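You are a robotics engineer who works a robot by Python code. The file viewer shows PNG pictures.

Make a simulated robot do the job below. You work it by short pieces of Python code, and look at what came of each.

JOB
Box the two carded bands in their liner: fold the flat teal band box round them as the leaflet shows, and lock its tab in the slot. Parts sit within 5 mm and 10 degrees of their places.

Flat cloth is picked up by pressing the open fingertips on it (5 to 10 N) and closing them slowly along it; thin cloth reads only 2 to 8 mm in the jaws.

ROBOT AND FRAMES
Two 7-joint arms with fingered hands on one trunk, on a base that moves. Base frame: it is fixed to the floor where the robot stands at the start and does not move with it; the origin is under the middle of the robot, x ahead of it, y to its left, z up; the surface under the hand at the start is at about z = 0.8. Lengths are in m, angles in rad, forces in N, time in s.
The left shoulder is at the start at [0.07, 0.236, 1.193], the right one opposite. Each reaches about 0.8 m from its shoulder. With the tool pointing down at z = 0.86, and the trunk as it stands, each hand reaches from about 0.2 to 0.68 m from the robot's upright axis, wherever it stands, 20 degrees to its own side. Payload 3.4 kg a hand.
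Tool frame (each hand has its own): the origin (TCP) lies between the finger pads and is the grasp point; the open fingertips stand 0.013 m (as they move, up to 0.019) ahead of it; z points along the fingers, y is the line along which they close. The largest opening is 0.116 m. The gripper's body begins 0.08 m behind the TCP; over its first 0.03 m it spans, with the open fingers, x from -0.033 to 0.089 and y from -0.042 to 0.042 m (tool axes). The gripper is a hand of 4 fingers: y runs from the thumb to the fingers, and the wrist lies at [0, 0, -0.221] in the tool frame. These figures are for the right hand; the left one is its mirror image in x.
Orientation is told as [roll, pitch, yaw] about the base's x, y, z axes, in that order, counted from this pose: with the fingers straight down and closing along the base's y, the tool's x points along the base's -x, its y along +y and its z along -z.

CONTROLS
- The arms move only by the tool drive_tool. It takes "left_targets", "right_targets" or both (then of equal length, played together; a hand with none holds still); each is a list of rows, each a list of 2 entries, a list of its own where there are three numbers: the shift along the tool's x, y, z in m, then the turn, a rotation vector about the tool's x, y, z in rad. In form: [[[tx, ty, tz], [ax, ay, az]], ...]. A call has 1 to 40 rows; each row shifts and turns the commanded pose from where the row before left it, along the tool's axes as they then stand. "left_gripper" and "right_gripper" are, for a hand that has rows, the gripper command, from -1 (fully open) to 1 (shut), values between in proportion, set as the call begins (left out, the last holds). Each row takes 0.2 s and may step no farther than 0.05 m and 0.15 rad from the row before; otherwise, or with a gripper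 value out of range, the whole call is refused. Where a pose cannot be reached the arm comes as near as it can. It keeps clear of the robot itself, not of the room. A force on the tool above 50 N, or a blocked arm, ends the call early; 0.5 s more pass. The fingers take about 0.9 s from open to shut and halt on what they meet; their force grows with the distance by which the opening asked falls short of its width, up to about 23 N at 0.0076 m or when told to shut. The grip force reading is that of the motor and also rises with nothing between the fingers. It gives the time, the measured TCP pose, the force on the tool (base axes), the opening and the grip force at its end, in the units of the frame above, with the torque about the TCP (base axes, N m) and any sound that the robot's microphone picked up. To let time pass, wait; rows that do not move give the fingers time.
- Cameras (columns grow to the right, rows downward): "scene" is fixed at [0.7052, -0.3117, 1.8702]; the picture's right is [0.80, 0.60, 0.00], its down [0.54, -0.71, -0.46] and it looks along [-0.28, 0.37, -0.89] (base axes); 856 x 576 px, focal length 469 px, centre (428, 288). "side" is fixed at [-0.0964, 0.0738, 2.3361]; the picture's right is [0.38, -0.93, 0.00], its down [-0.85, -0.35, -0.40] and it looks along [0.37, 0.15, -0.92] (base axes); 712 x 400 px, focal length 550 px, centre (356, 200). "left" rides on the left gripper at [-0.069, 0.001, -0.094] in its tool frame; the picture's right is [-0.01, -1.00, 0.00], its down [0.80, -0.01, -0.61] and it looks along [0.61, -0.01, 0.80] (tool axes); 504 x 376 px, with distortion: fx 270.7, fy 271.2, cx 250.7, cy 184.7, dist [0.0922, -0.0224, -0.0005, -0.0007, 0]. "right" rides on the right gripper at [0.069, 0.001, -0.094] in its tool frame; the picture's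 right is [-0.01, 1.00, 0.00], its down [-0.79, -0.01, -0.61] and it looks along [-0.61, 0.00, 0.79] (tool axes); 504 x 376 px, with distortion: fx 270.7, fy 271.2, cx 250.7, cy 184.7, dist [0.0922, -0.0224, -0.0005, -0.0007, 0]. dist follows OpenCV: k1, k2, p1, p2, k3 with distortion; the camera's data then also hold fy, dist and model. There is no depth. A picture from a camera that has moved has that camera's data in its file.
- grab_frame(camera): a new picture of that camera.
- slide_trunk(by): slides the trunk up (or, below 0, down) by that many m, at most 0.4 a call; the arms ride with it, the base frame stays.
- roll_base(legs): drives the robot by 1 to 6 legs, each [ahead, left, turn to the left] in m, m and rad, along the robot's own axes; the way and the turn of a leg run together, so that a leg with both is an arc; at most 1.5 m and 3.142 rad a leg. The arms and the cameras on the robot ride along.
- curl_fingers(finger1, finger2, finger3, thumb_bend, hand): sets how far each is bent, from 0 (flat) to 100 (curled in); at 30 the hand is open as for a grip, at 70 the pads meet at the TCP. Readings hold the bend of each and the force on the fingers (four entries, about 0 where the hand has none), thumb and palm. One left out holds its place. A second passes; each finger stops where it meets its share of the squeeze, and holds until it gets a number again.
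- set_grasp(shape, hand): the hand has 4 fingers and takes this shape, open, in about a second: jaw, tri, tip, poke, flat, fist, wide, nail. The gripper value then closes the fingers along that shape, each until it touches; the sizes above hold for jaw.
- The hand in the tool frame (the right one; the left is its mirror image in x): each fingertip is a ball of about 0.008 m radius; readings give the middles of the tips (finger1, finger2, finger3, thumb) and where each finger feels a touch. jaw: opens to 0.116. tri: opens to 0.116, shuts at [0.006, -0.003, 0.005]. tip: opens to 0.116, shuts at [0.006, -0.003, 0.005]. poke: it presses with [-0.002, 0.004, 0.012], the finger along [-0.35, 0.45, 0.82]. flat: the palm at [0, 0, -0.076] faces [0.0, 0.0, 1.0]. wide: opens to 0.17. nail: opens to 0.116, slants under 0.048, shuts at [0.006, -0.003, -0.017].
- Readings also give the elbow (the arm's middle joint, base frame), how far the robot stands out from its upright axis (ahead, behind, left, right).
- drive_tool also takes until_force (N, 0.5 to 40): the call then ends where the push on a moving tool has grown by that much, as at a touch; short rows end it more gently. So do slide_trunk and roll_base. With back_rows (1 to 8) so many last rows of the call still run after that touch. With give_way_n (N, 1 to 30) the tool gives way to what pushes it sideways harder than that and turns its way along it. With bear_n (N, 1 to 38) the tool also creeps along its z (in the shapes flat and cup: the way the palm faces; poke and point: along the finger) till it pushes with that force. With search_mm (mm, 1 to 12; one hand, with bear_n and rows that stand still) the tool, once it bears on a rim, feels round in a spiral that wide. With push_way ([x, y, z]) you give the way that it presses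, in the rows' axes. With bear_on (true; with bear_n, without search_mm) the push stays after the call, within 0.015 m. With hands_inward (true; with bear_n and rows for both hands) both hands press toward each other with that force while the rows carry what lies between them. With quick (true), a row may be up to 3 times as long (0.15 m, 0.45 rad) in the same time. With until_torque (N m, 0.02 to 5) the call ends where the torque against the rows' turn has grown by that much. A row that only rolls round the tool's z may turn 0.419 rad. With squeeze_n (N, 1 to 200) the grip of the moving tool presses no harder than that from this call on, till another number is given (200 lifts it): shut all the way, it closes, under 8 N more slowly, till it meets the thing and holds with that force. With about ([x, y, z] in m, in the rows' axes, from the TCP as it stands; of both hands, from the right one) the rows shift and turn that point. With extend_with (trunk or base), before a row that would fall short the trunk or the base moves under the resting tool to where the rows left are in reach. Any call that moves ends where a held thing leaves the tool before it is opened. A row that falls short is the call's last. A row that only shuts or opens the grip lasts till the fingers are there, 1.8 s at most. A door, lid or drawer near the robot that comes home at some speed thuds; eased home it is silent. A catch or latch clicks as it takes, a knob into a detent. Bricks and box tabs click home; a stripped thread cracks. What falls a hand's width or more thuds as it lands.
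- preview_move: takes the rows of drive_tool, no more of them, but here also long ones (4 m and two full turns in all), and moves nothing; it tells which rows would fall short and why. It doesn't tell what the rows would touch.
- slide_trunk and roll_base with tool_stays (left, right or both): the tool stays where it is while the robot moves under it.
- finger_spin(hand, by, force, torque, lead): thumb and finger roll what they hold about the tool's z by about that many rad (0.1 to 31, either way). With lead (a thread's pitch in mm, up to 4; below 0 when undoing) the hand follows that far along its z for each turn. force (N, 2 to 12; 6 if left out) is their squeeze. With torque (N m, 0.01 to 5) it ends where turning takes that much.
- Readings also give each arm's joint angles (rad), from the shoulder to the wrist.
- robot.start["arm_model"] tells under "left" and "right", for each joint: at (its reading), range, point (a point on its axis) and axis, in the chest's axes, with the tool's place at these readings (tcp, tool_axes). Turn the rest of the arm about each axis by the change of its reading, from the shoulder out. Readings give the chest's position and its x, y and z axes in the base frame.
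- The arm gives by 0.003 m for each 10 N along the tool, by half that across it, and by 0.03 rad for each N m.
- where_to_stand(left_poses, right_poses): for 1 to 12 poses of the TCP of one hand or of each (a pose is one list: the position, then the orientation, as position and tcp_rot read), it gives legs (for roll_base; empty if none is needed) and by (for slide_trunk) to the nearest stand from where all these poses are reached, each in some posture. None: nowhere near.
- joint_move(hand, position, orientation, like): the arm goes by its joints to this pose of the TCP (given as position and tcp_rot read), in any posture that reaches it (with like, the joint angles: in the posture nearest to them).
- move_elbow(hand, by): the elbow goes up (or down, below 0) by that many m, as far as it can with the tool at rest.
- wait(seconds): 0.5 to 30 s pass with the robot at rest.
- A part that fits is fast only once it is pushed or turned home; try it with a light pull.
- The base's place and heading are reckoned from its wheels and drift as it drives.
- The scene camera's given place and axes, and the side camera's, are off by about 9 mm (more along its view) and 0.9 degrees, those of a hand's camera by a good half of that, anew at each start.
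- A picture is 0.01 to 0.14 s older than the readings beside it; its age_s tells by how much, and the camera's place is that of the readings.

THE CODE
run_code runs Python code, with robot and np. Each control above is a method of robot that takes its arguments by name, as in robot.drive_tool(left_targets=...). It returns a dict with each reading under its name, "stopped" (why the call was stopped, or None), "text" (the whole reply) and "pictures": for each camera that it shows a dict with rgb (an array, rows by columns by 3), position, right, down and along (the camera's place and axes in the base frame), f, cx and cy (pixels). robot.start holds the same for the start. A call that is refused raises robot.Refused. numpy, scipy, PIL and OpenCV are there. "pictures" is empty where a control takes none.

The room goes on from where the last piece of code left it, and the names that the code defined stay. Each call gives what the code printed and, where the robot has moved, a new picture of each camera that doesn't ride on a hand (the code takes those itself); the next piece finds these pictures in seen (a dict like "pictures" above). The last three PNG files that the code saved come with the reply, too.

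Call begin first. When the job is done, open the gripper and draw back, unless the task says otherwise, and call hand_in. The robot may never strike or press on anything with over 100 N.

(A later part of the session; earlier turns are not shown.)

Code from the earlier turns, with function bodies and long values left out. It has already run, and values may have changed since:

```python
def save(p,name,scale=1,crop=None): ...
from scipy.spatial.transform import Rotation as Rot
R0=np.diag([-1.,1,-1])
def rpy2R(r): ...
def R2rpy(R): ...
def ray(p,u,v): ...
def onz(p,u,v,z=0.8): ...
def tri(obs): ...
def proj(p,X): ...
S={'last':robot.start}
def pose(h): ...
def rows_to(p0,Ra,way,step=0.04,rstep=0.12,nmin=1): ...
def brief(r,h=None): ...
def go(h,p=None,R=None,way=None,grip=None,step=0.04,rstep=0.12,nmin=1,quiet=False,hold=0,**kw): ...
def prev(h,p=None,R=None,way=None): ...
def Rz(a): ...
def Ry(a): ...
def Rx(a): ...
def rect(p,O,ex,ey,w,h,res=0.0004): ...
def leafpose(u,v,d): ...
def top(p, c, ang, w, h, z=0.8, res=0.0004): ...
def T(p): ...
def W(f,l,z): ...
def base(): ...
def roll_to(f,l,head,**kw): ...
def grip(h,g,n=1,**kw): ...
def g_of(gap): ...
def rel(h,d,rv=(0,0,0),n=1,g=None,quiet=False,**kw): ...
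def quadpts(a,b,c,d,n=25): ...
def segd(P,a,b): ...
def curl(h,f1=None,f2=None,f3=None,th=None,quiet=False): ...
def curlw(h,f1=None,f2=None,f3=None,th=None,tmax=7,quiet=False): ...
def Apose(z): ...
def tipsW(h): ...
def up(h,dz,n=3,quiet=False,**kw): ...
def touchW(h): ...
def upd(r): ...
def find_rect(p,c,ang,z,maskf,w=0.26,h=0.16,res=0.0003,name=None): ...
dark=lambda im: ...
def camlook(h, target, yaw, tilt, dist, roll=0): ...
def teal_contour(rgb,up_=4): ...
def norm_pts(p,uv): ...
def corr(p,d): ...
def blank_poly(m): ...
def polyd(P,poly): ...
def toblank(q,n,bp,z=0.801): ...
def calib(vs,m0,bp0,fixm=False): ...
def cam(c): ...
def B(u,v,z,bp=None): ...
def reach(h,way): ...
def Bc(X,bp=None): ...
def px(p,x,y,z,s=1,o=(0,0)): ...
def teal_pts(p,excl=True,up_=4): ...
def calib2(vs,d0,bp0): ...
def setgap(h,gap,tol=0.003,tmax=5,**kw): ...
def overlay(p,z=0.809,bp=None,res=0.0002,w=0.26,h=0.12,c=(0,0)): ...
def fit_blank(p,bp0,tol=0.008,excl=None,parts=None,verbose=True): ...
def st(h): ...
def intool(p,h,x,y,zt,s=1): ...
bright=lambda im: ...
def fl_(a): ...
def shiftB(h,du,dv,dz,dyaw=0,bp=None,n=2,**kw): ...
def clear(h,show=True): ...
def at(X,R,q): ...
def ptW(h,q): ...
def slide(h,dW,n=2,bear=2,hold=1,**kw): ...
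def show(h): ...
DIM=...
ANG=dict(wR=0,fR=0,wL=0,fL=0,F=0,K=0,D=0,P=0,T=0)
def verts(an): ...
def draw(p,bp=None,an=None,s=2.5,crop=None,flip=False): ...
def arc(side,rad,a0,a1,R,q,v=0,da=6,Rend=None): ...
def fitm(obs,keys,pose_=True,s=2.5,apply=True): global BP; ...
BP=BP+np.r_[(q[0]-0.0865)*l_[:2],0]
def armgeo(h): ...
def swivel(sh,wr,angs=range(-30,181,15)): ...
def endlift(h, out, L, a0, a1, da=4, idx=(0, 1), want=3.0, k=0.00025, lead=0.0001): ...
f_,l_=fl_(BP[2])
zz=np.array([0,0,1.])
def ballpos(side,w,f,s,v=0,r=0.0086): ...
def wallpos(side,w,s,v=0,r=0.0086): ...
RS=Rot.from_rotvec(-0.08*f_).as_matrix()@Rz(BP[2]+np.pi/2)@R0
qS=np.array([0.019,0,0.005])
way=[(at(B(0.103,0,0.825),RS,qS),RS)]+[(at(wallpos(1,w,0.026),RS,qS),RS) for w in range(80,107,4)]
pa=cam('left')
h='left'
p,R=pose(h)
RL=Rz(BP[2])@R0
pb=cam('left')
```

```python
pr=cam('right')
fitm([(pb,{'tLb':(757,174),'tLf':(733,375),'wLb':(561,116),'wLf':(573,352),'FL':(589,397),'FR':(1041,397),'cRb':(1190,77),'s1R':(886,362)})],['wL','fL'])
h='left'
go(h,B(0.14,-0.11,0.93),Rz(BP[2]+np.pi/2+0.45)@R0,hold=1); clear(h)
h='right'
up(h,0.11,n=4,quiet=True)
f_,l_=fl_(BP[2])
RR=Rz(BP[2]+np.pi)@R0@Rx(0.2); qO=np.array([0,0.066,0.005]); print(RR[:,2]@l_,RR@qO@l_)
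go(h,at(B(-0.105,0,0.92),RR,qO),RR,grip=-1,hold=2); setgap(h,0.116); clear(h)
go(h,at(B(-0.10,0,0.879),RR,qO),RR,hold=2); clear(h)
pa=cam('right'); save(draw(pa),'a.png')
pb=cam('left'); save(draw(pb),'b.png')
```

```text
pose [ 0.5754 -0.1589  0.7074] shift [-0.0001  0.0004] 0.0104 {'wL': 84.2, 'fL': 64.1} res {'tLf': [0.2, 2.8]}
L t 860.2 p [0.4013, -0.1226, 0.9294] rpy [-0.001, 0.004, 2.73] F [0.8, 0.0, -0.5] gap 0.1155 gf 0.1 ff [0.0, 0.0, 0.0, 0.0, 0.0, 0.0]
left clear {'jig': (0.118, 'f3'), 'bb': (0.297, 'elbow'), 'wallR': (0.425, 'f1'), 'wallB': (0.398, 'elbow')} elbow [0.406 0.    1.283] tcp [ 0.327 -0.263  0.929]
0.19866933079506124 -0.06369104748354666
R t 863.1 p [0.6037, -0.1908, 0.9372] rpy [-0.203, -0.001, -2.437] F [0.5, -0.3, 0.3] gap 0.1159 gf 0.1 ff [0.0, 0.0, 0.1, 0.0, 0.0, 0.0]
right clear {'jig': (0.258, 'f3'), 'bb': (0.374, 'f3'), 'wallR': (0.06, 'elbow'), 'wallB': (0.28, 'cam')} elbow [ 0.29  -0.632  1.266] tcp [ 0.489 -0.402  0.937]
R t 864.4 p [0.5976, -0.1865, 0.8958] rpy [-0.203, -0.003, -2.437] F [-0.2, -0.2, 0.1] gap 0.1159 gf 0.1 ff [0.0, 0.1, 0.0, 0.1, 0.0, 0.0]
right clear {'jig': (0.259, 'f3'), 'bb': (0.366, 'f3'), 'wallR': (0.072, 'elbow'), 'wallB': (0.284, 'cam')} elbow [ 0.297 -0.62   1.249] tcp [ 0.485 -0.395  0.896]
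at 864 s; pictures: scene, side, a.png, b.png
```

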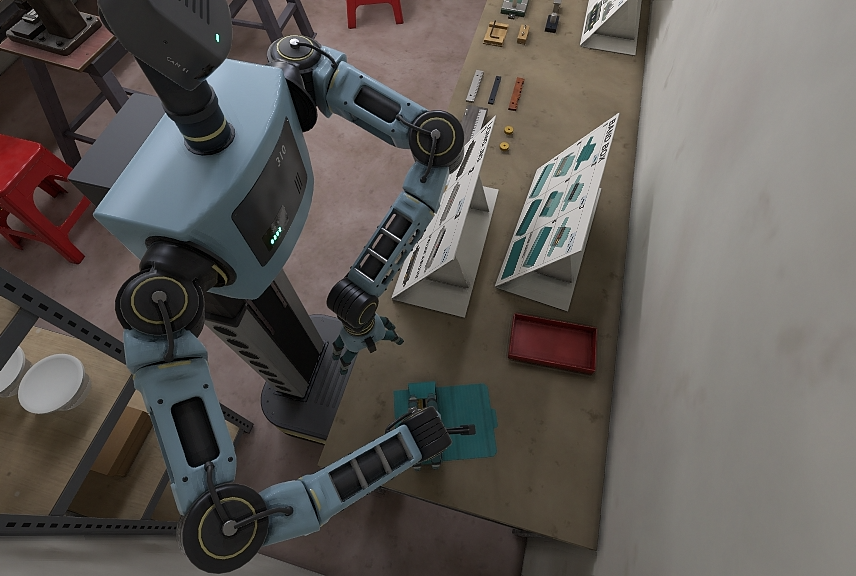

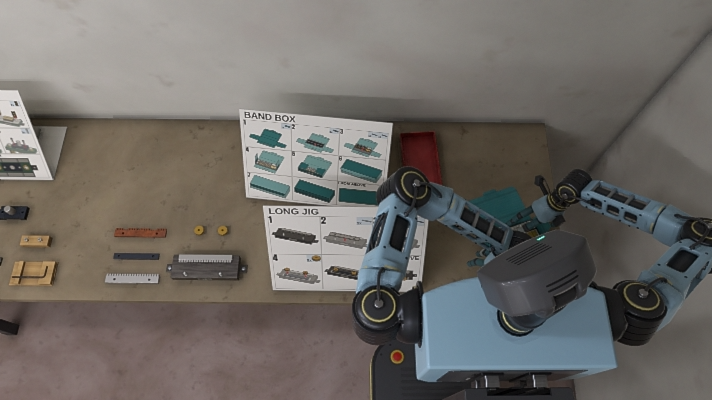

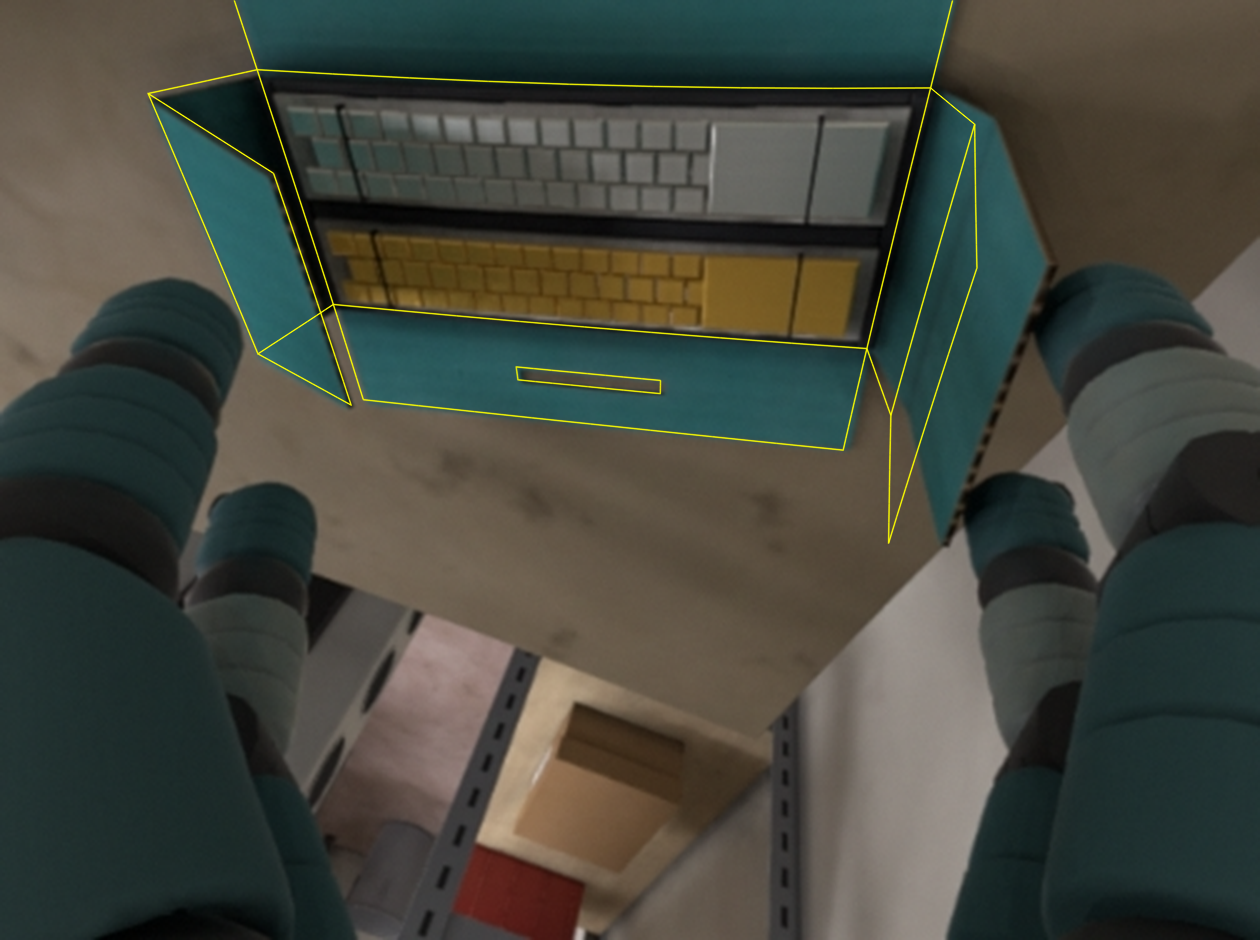

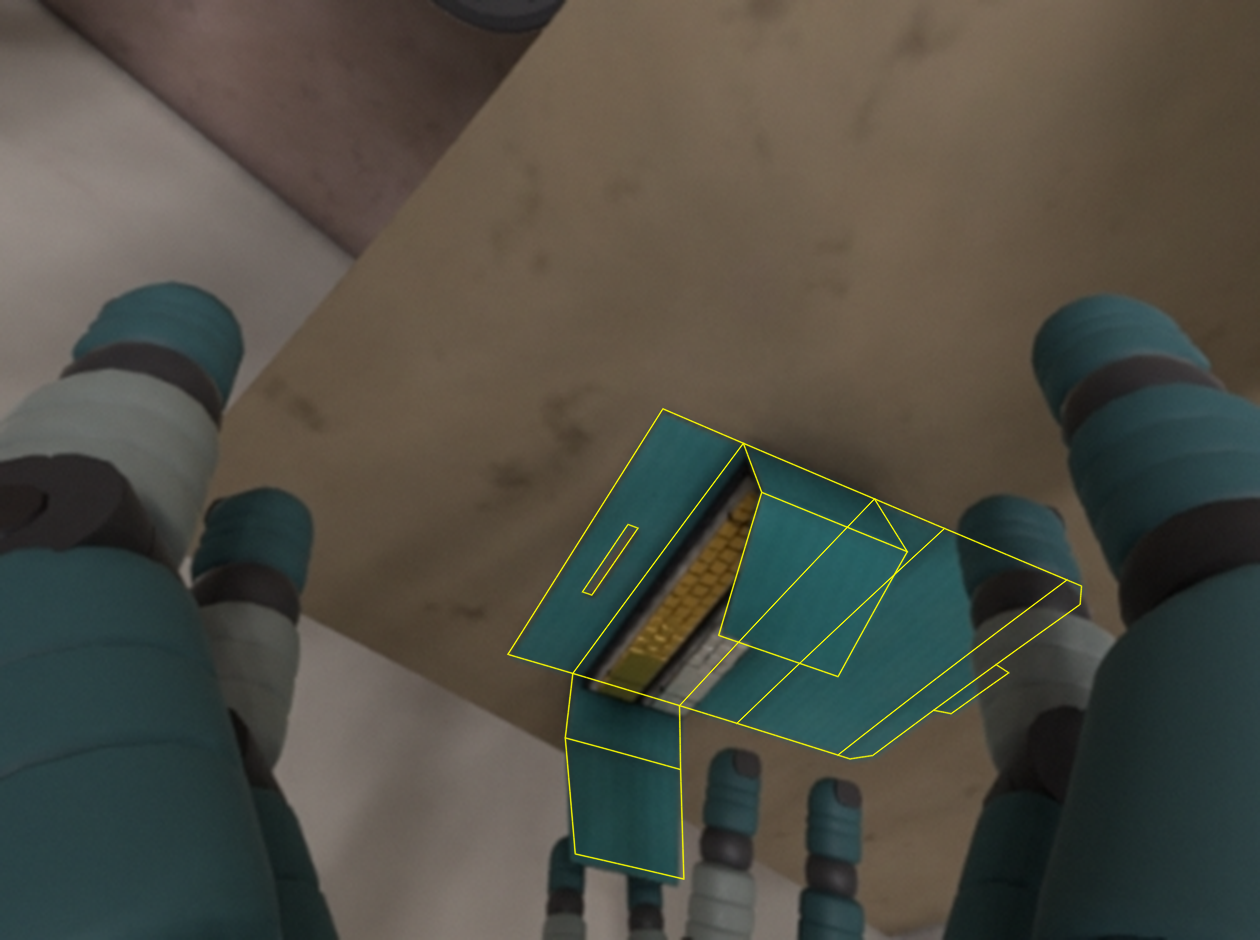

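```python
fitm([(pa,{'tRb':(1052,266),'tRf':(946,546),'wRb':(992,119),'wRf':(905,408),'cRb':(932,87),'FR':(844,451),'FL':(363,403),'wLb':(149,95),'wLf':(258,356),'tLb':(274,176),'tLf':(352,407),'cLb':(258,70)})],['wR','fR','wL','fL'])
show('right')
def px2B(p,x,y,z,s=2.5): return Bc(onz(p,np.array([[(x+0.5)/s-0.5,(y+0.5)/s-0.5]]),z)[0]) 
save(pa,'a.png',2.5); 
save(pa,'b.png',7,crop=(330,20,440,160)); save(pa,'c.png',7,crop=(50,15,160,150))
```

```text
pose [ 0.5755 -0.159   0.7137] shift [-0.0001 -0.    ] 0.0063 {'wR': 79.3, 'fR': 11.5, 'wL': 84.4, 'fL': 63.9} res {'wRf': [0.1, 2.1]}
F(u,v,z) [-0.  -0.3  0.1] ff [0.0, 0.1, 0.0, 0.1, 0.0, 0.0] touch None 
at 864 s; pictures: a.png, b.png, c.png
```

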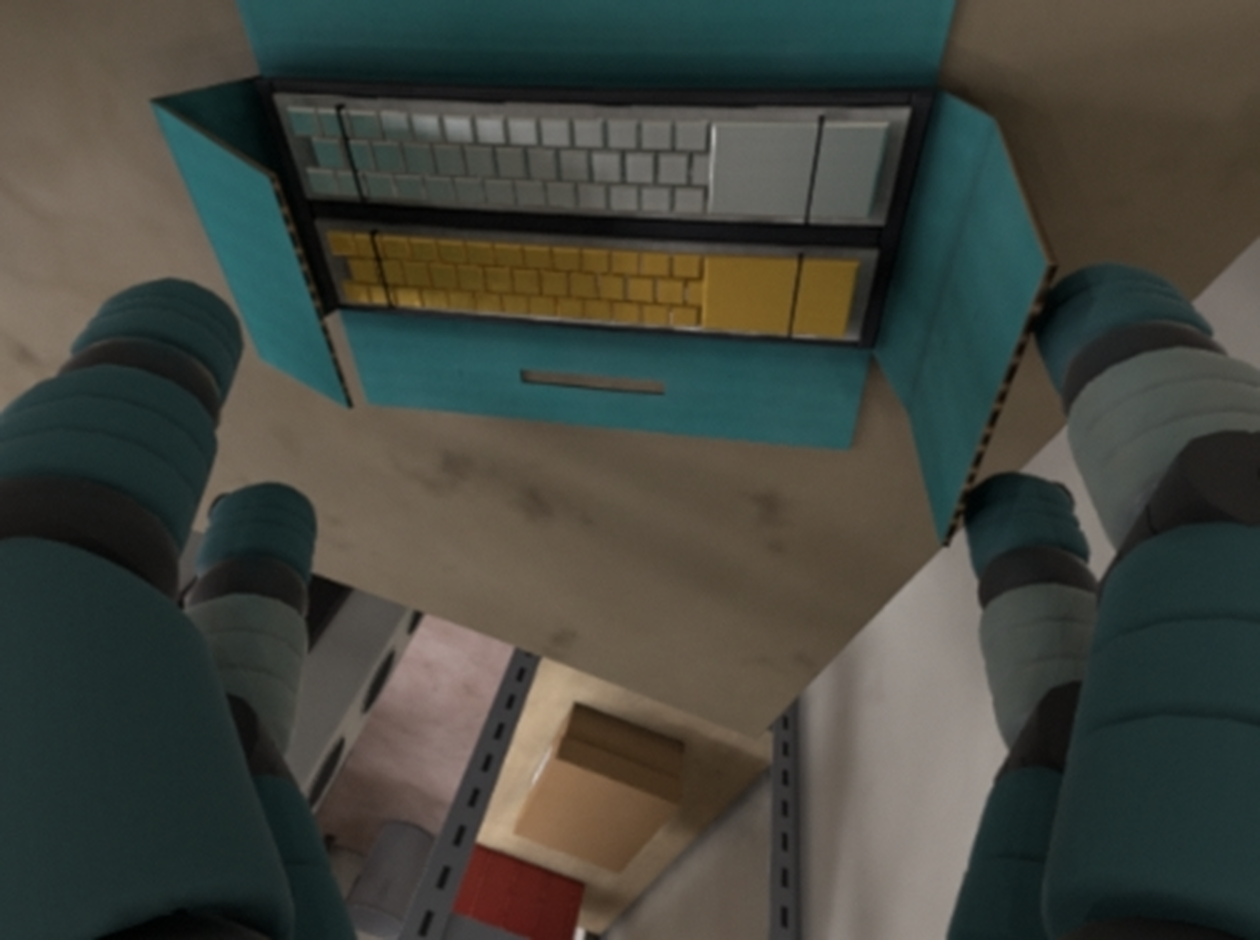

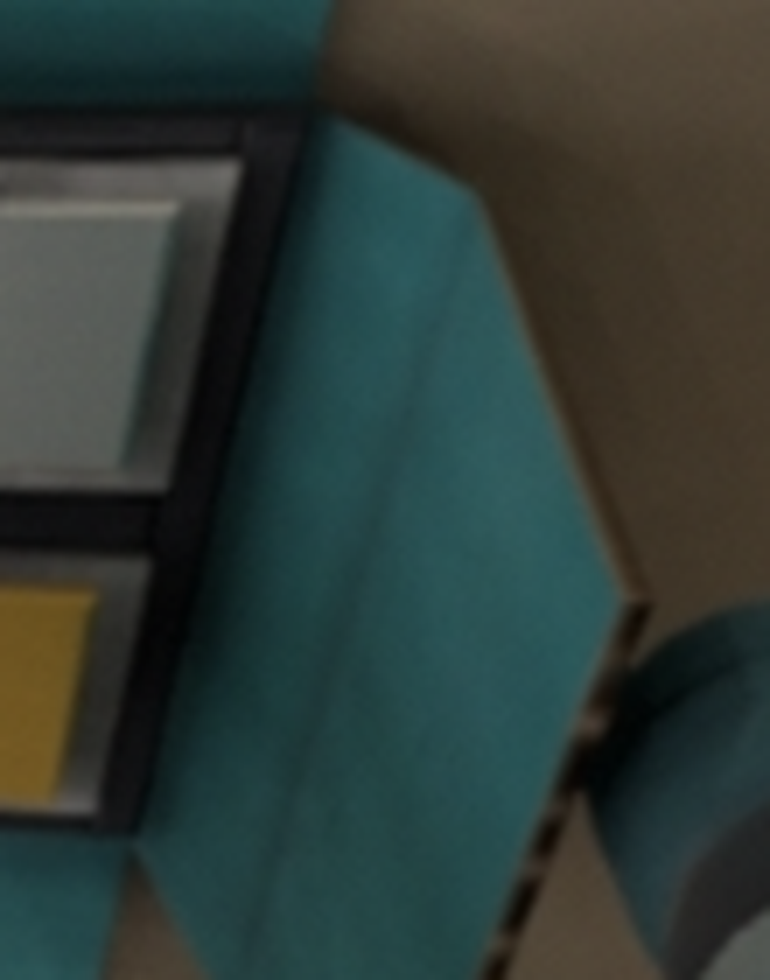

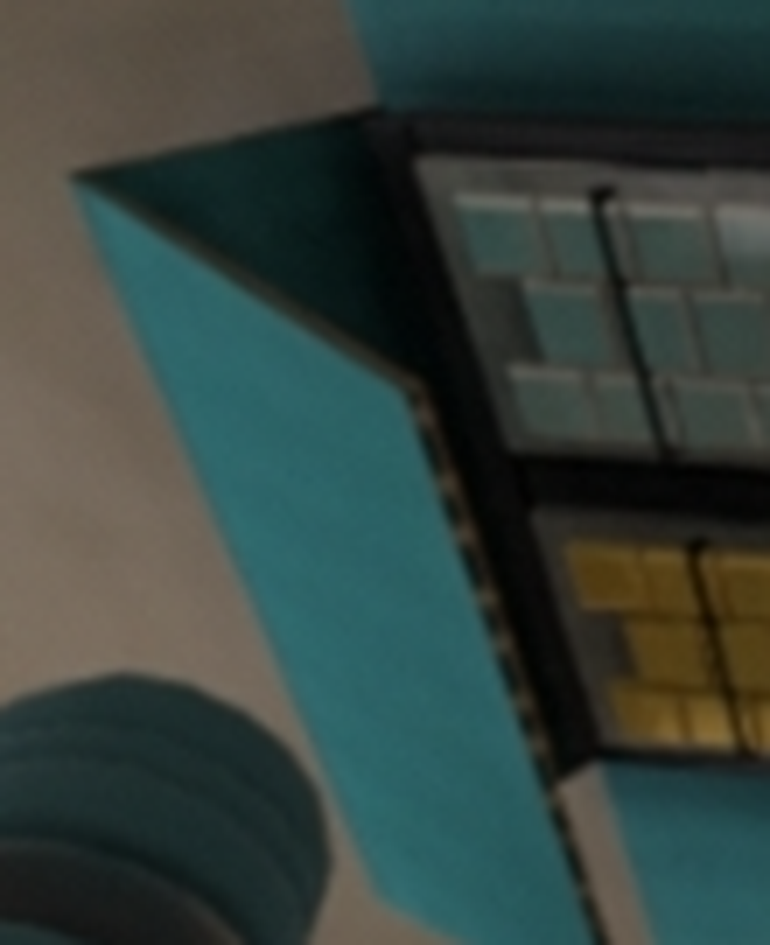

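```python
h='right'
f_,l_=fl_(BP[2])
RR=Rz(BP[2]+np.pi)@R0@Rx(0.2)
def path(side,keys,R,q,n=4,v=0):
    way=[]
    for a,b in zip(keys[:-1],keys[1:]):
        for t in np.linspace(0,1,n+1)[1:]:
            k=np.array(a)*(1-t)+np.array(b)*t; way.append((at(ballpos(side,k[0],k[1],k[2],v=v),R,q),R))
    return way
way=path(-1,[(77,11,0.045),(98,26,0.044),(100,55,0.037)],RR,qO,n=5)
go(h,way=way,hold=2); show(h); clear(h)
pa=cam('right'); save(draw(pa,an={**ANG,'wR':100,'fR':55}),'a.png')
```

```text
R t 866.9 p [0.5644, -0.1445, 0.8756] rpy [-0.194, 0.006, -2.428] F [0.1, -0.1, 0.4] gap 0.1155 gf 0.0 ff [0.1, 0.6, 0.1, 0.1, 0.0, 0.0]
F(u,v,z) [-0.1  0.   0.4] ff [0.1, 0.6, 0.1, 0.1, 0.0, 0.0] touch [None, [-0.0425, -0.0183, 0.8523], None, None] 
right clear {'jig': (0.209, 'f3'), 'bb': (0.322, 'f3'), 'wallR': (0.093, 'elbow'), 'wallB': (0.3, 'cam')} elbow [ 0.317 -0.599  1.234] tcp [ 0.47  -0.344  0.876]
at 867 s; pictures: scene, side, a.png
```

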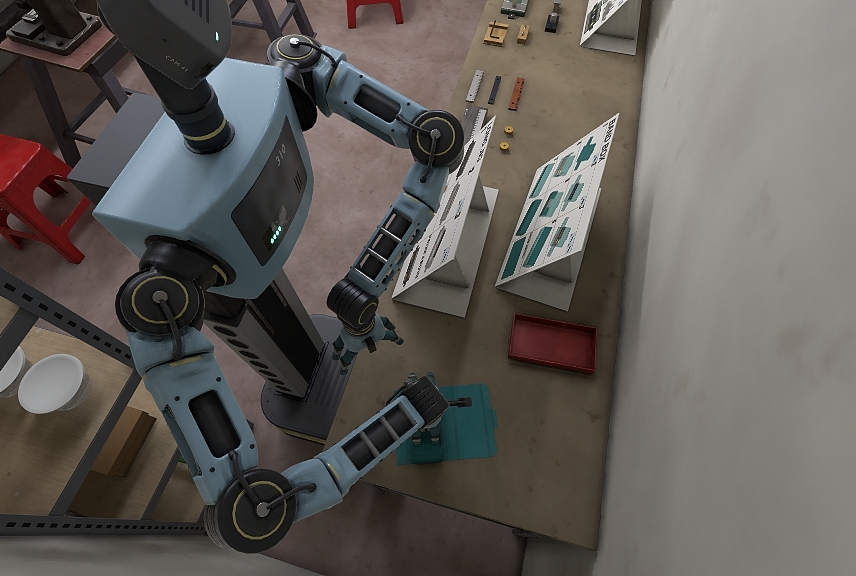

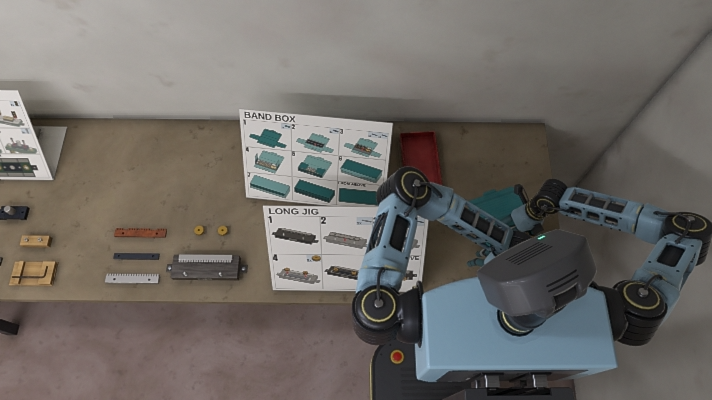

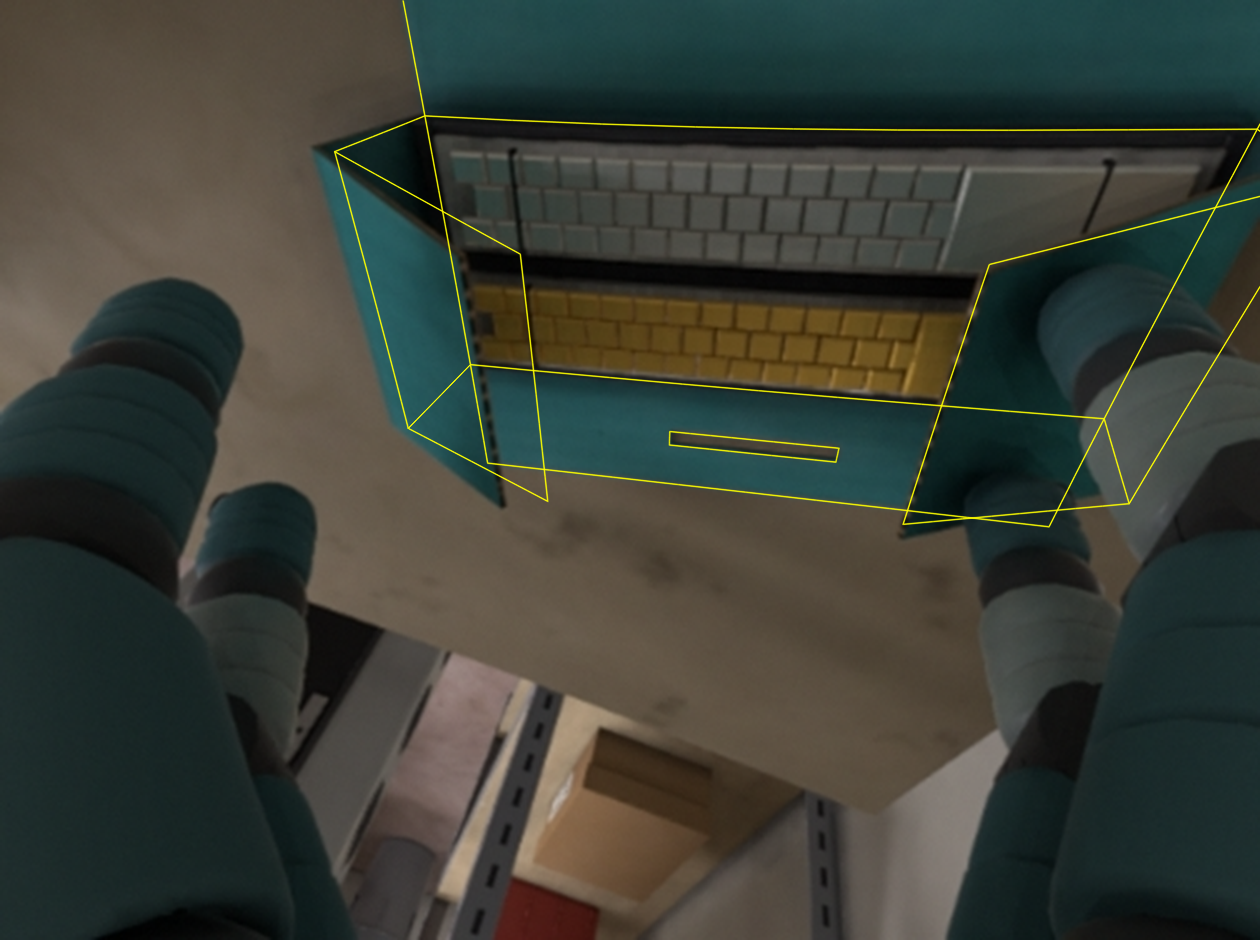

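```python
h='right'
fitm([(pa,{'tRb':(985,268),'tRf':(902,538),'FL':(488,463),'wLb':(314,149),'tLb':(462,250),'tLf':(504,507),'cLb':(425,116)})],['wR','fR','wL','fL'],apply=False)
way=path(-1,[(100,55,0.037),(96,78,0.030),(90,98,0.023)],RR,qO,n=5)
go(h,way=way,hold=2); show(h); clear(h)
pa=cam('right'); save(draw(pa,an={**ANG,'wR':90,'fR':98}),'a.png')
pb=cam('left'); save(draw(pb,an={**ANG,'wR':90,'fR':98}),'b.png')
```

```text
pose [ 0.5766 -0.1585  0.7257] shift [-0.0003  0.0012] 0.012 {'wR': 110.9, 'fR': 34.8, 'wL': 76.1, 'fL': 65.9} res {'tLb': [-0.2, 2.2]}
R t 869.5 p [0.5698, -0.1531, 0.8581] rpy [-0.202, -0.002, -2.427] F [-1.1, 0.2, 1.9] gap 0.1158 gf 0.0 ff [1.2, 0.3, 0.1, 0.1, 0.0, 0.1]
F(u,v,z) [ 0.9 -0.7  1.9] ff [1.2, 0.3, 0.1, 0.1, 0.0, 0.1] touch [[-0.0588, 0.018, 0.8324], [-0.0556, -0.0195, 0.8319], None, None] 
right clear {'jig': (0.213, 'f3'), 'bb': (0.329, 'f3'), 'wallR': (0.097, 'elbow'), 'wallB': (0.297, 'cam')} elbow [ 0.314 -0.595  1.229] tcp [ 0.472 -0.354  0.858]
at 870 s; pictures: scene, side, a.png, b.png
```

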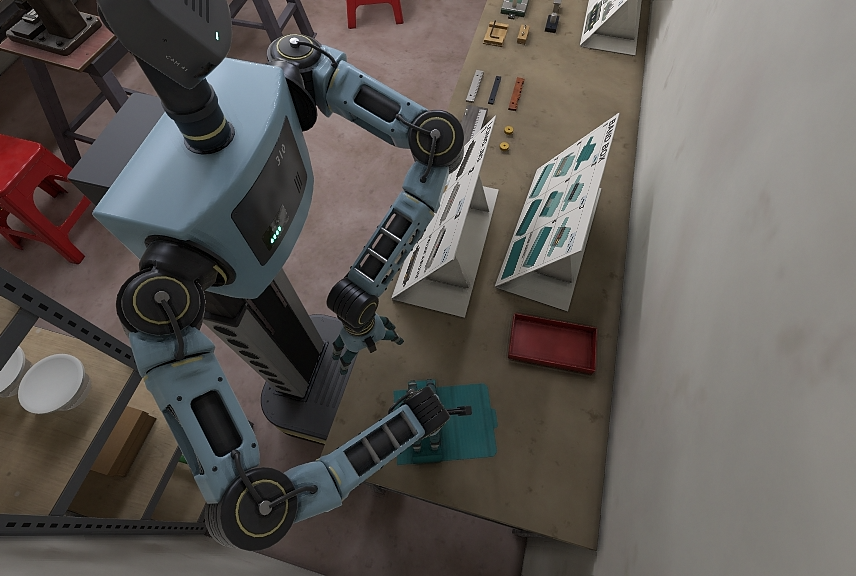

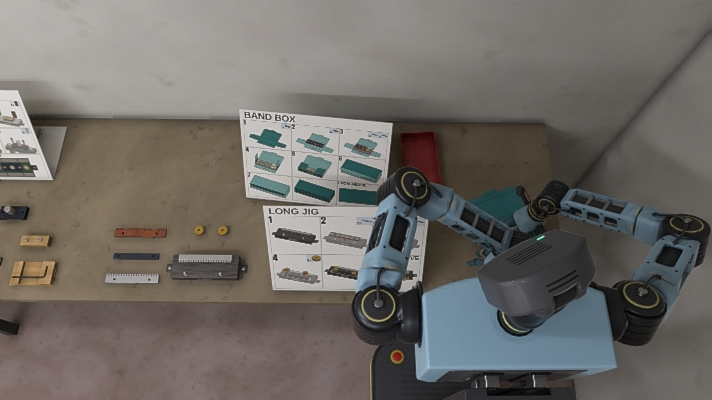

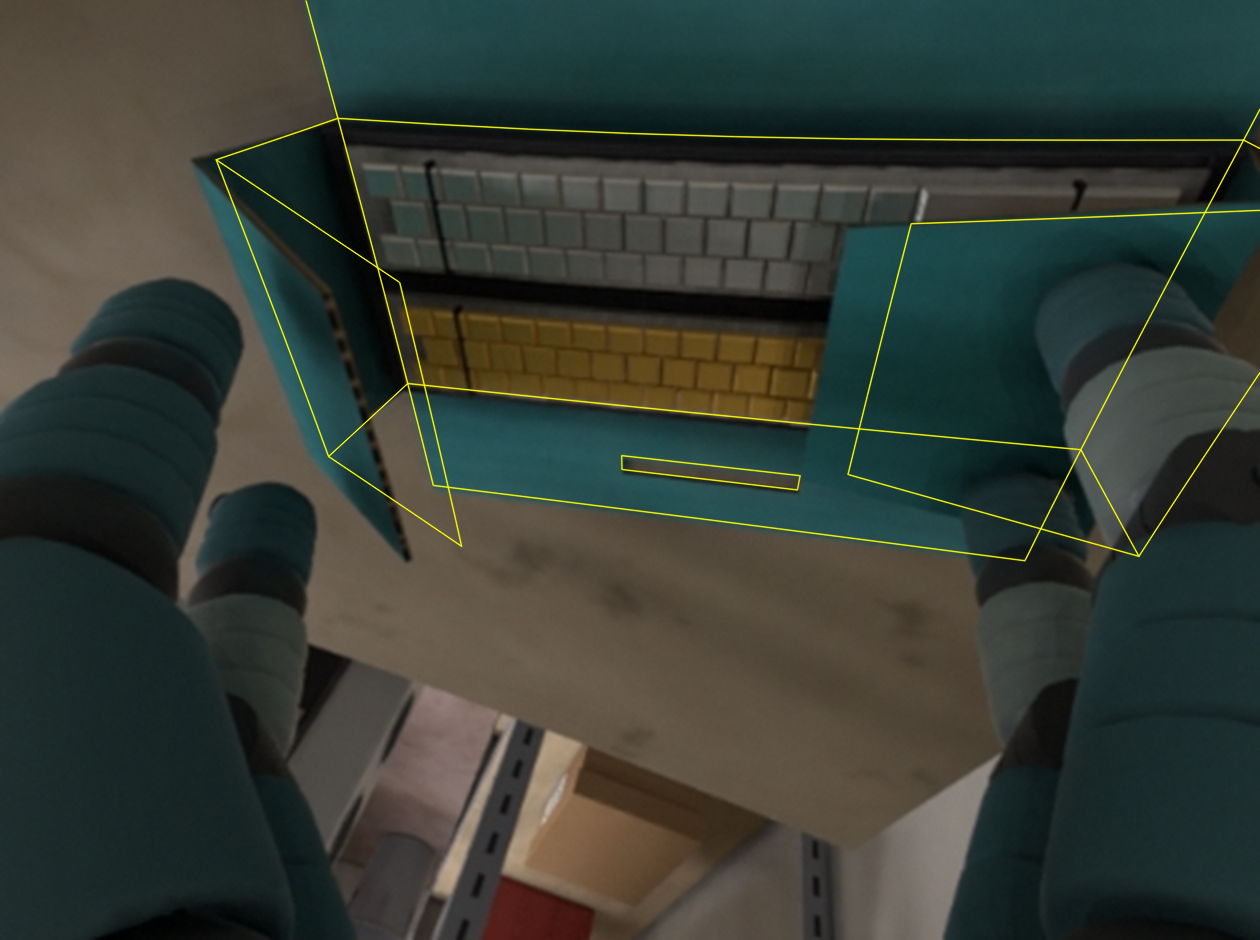

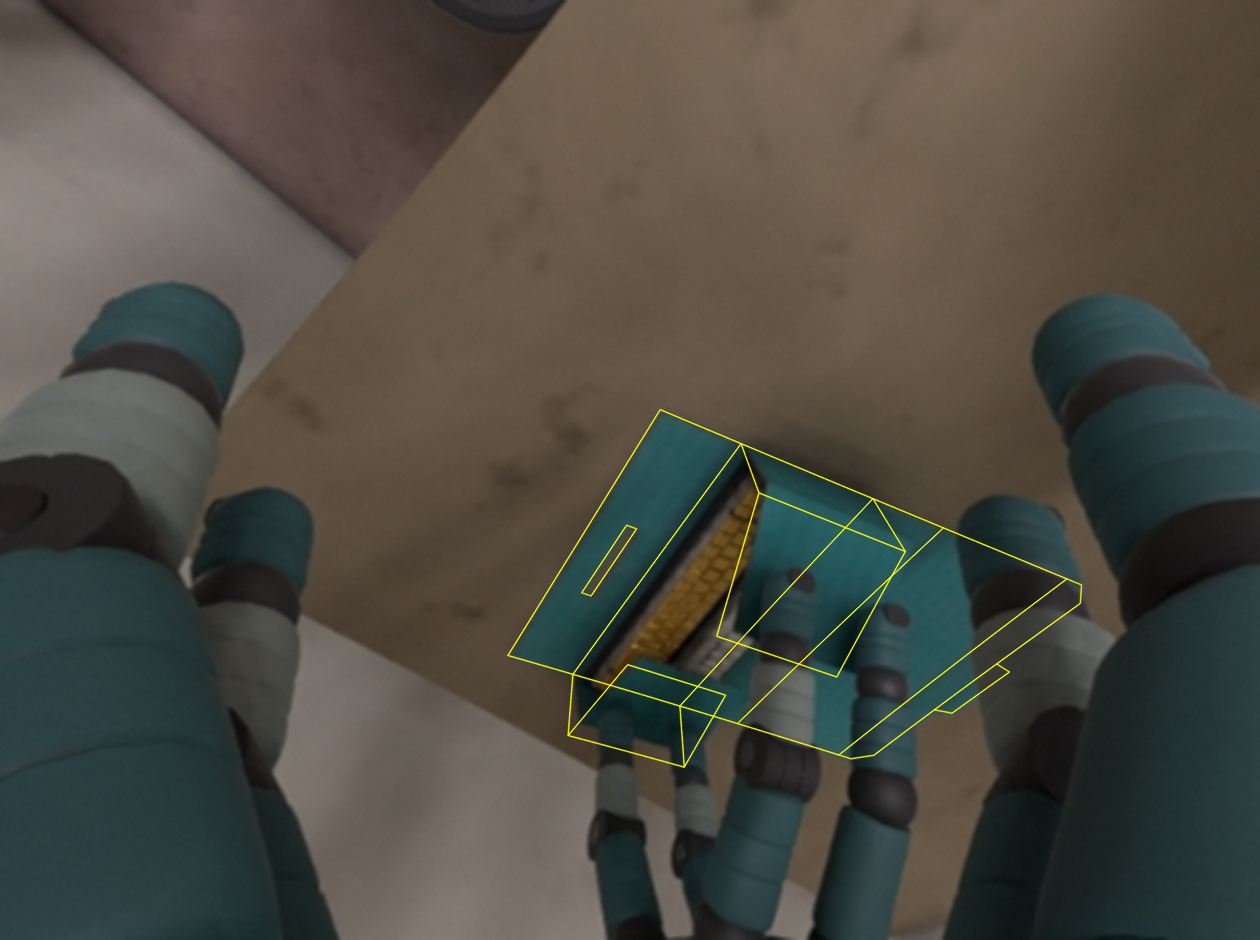

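```python
h='right'
fitm([(pa,{'tRb':(847,230),'FL':(433,486),'wLb':(193,160),'tLb':(326,290),'tLf':(409,561),'cLb':(338,118),'s1R':(798,490),'cRb':(1244,141)})],['wR','fR','wL','fL'],apply=False)
ims=[]
for i in range(3):
    r=shiftB(h,-0.0022,0,-0.0002,n=1); show(h); print(Bc(ptW(h,qO)))
    pa=cam('right'); ims.append(draw(pa,an={**ANG,'wR':90,'fR':98})[100:650,700:1260])
save(np.hstack(ims),'a.png')
```

```text
pose [ 0.5754 -0.1592  0.7148] shift [-0.0001 -0.0002] 0.0011 {'wR': 106.3, 'fR': 76.3, 'wL': 76.0, 'fL': 65.3} res {}
F(u,v,z) [0.6 0.  1.8] ff [1.7, 0.2, 0.0, 0.1, 0.0, 0.1] touch [[-0.063, 0.018, 0.8317], [-0.0593, -0.0194, 0.8325], None, None] 
[-0.058  -0.001   0.8399]
F(u,v,z) [1.2 0.1 0.7] ff [0.6, 1.2, 0.1, 0.1, 0.0, 0.1] touch [[-0.065, 0.0187, 0.8322], [-0.0646, -0.0172, 0.8315], None, None] 
[-0.061  -0.0006  0.8388]
F(u,v,z) [ 1.6 -1.   2.8] ff [3.1, 0.0, 0.1, 0.1, 0.1, 0.1] touch [[-0.0687, 0.0198, 0.8335], None, None, None] 
[-0.0633  0.0003  0.8404]
at 872 s; pictures: scene, side, a.png
```

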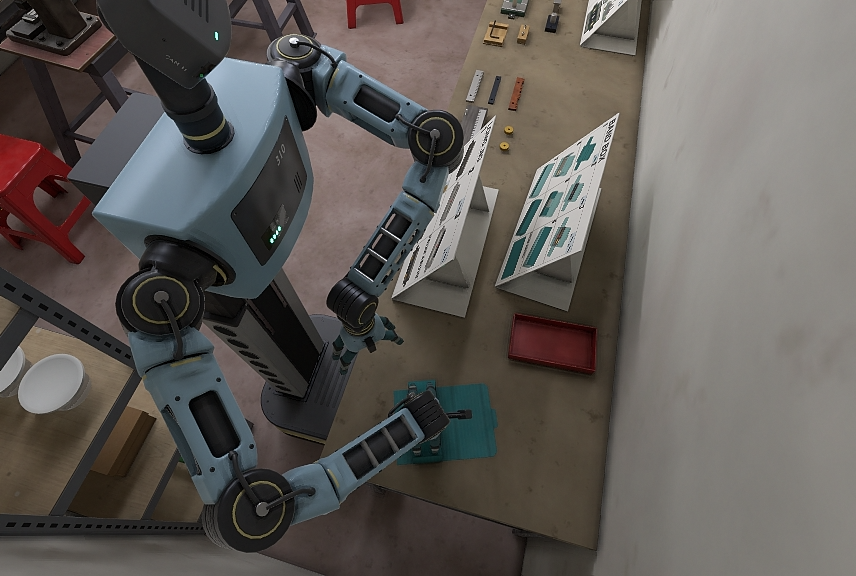

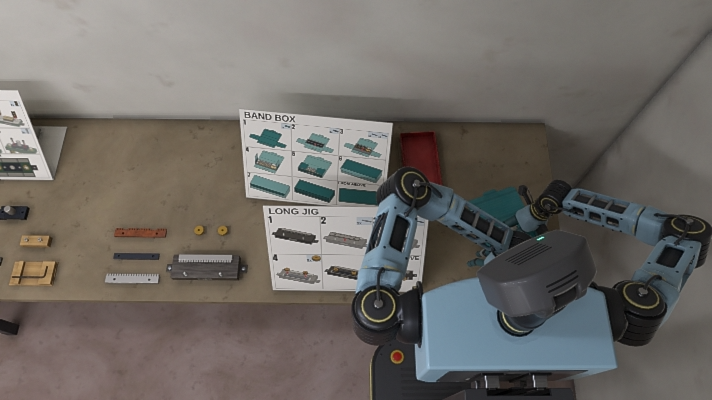

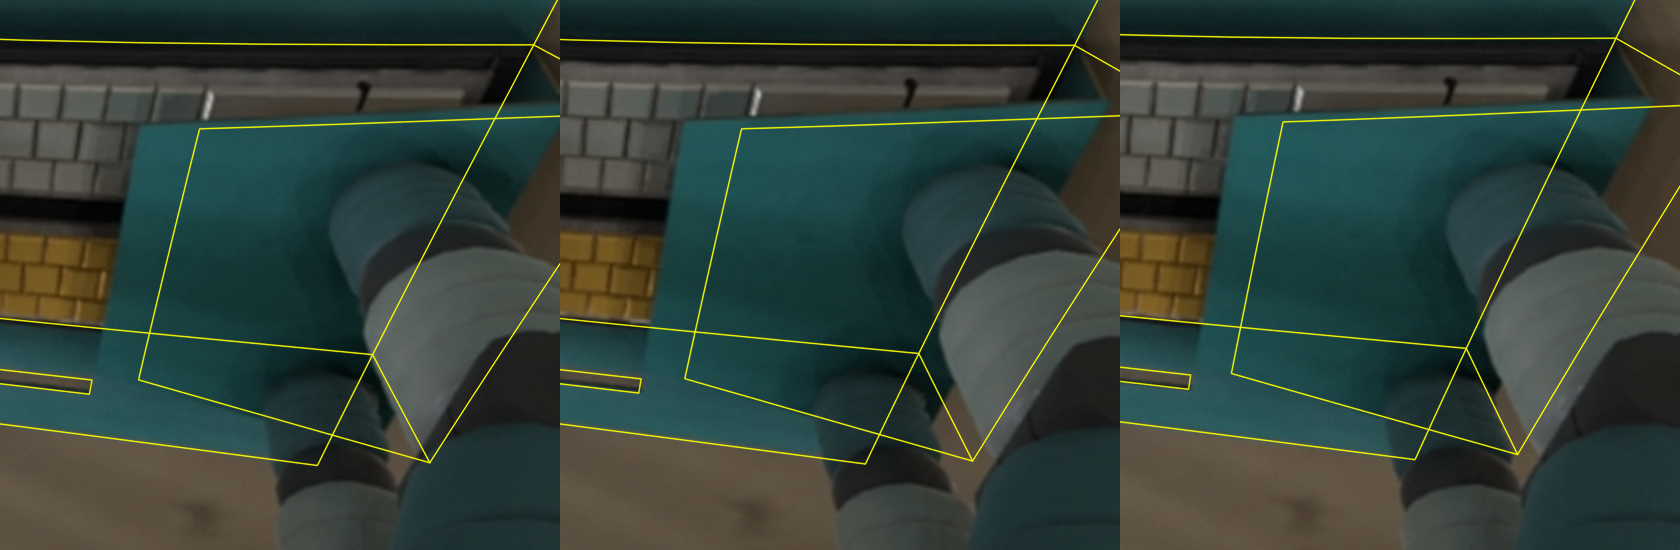

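```python
h='right'
r=upd(robot.wait(seconds=12))
p,R=pose(h)
go(h,way=[(p+0.006*zz-0.004*l_,R),(p+0.022*zz-0.016*l_,R),(p+0.06*zz-0.02*l_,R)],step=0.01,hold=1)
Rh=Rz(BP[2]+np.pi)@R0
go(h,B(-0.06,0,0.90),Rh,grip=g_of(0.085),hold=2); setgap(h,0.085); clear(h)
pa=cam('right'); save(draw(pa,an={**ANG,'wR':84,'fR':62,'wL':76}),'a.png')
print(S['last']['right_fingertips'])
```

```text
R t 886.6 p [0.5888, -0.1746, 0.9159] rpy [-0.205, 0.0, -2.429] F [-0.3, -0.8, 0.0] gap 0.115 gf 0.0 ff [0.0, 0.0, 0.0, 0.0, 0.0, 0.0]
R t 888.1 p [0.6143, -0.2039, 0.9008] rpy [-0.001, -0.004, -2.427] F [-0.3, -0.9, 0.1] gap 0.0851 gf 0.1 ff [0.0, 0.0, 0.0, 0.0, 0.1, 0.0]
right clear {'jig': (0.282, 'wrist'), 'bb': (0.395, 'f3'), 'wallR': (0.074, 'elbow'), 'wallB': (0.281, 'cam')} elbow [ 0.304 -0.618  1.255] tcp [ 0.494 -0.418  0.901]
[[0.0192, 0.0497, 0.0042], [-0.0192, 0.049, 0.0048], [-0.0189, -0.0495, 0.005], [0.019, -0.0514, 0.005]]
at 888 s; pictures: scene, side, a.png
```

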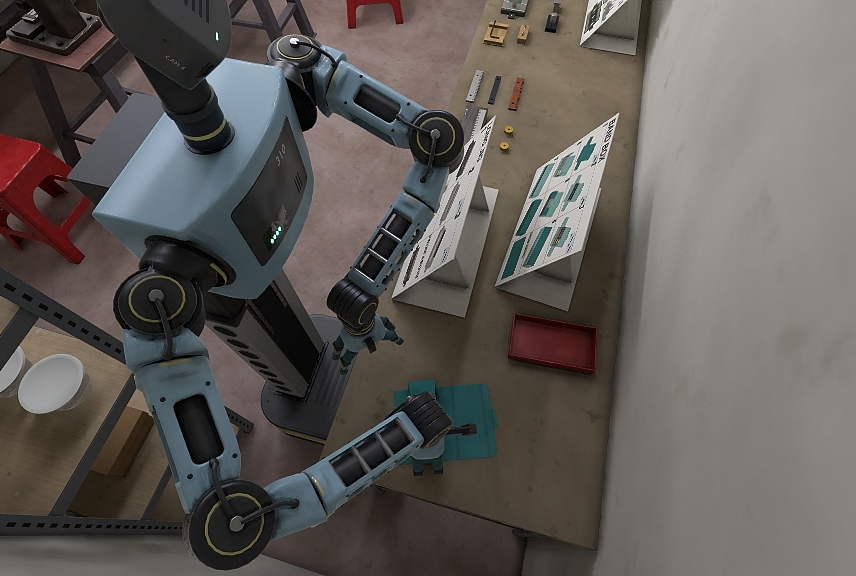

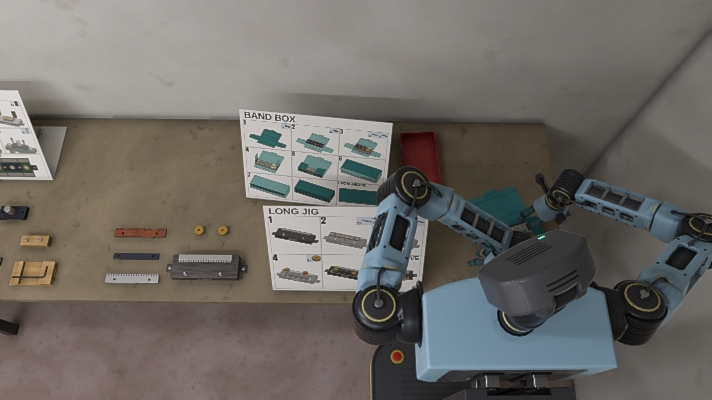

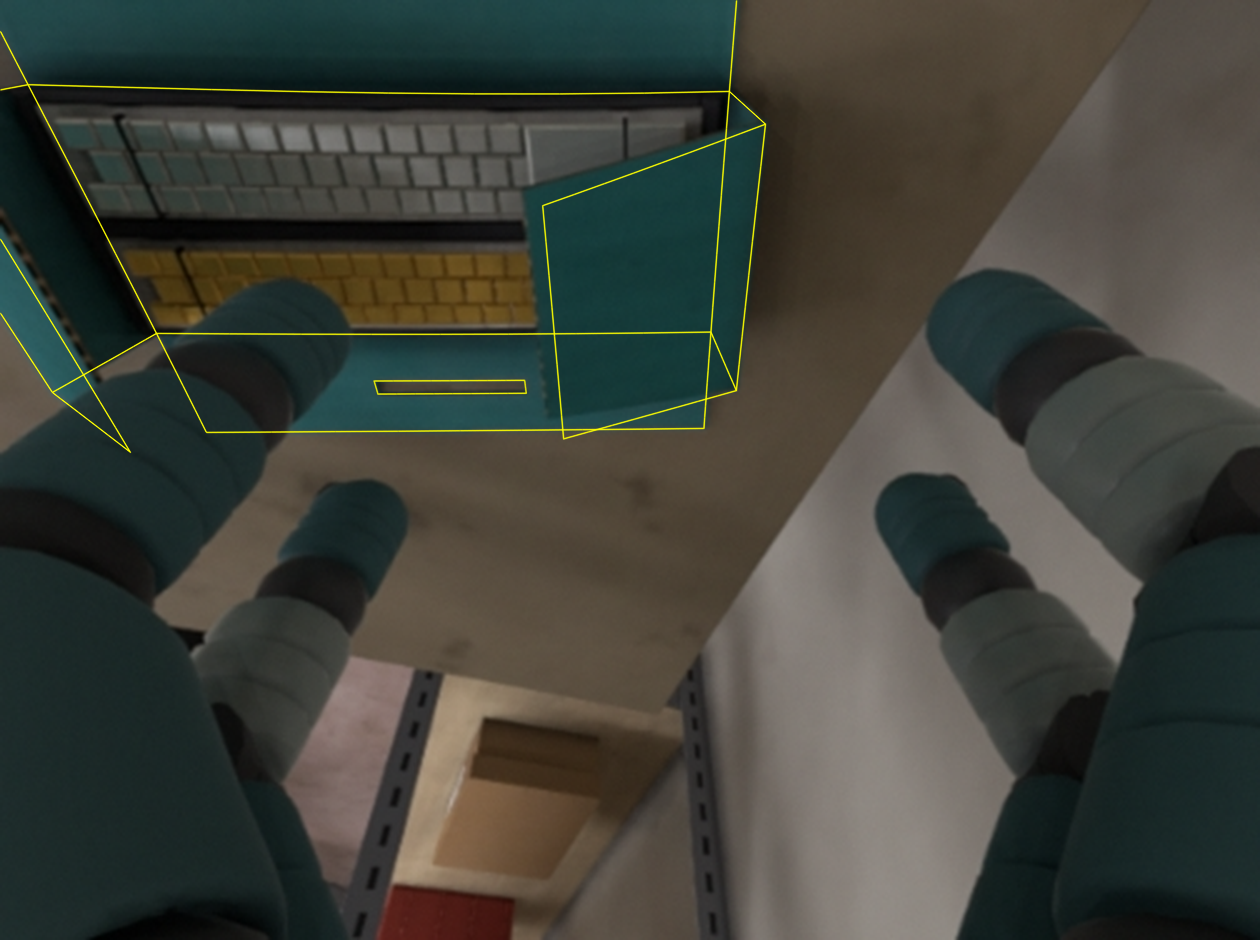

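```python
h='right'
fitm([(pa,{'tRb':(524,190),'tRf':(546,418),'wRb':(765,121),'wRf':(736,388),'FL':(207,431),'FR':(706,429),'cLb':(29,85),'cRb':(731,91)})],['wR','fR'])
ANG.update(wL=76,fL=65)
f_,l_=fl_(BP[2]); Rh=Rz(BP[2]+np.pi)@R0
def tipball(side,w,f,psi,r=0.0082,v=0):
    t1=np.radians(w); t2=np.radians(w+f); ps=np.radians(psi)
    x=DIM['a']+DIM['e1']*np.cos(t1)+DIM['e2']*np.cos(t2)-r*np.sin(ps); z=0.8008+DIM['e1']*np.sin(t1)+DIM['e2']*np.sin(t2)+r*np.cos(ps)
    return B(side*x,v,z)
qI=np.array([0,-0.0503,0.005])
w0,f0=ANG['wR'],ANG['fR']
go(h,way=[(at(tipball(-1,w0,f0,42,r=0.02),Rh,qI),Rh),(at(tipball(-1,w0,f0,42,r=0.011),Rh,qI),Rh)],hold=2); print(Bc(ptW(h,qI)),Bc(tipball(-1,w0,f0,42,r=0.011)))
pa=cam(h)
way=[(at(tipball(-1,w0,f,42),Rh,qI),Rh) for f in np.linspace(f0,96,7)]
go(h,way=way,hold=2); show(h)
pb=cam(h); save(draw(pa),'a.png'); save(draw(pb,an={**ANG,'fR':96}),'b.png')
```

```text
pose [ 0.5759 -0.1592  0.715 ] shift [-0.0004  0.0002] 0.0013 {'wR': 84.7, 'fR': 71.2} res {}
R t 889.4 p [0.6289, -0.2196, 0.8676] rpy [0.008, 0.003, -2.425] F [-0.6, -0.4, -0.7] gap 0.0852 gf 0.1 ff [0.0, 0.0, 0.0, 0.1, 0.1, 0.0]
[-0.0301  0.0004  0.8622] [-0.0298  0.      0.8634]
R t 891.3 p [0.6273, -0.2183, 0.8446] rpy [-0.003, 0.005, -2.427] F [0.4, 0.2, 0.7] gap 0.0852 gf 0.0 ff [0.1, 0.0, 0.0, 0.1, 0.0, 0.0]
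F(u,v,z) [-0.1  0.4  0.7] ff [0.1, 0.0, 0.0, 0.1, 0.0, 0.0] touch None
at 891 s; pictures: scene, side, a.png, b.png
```

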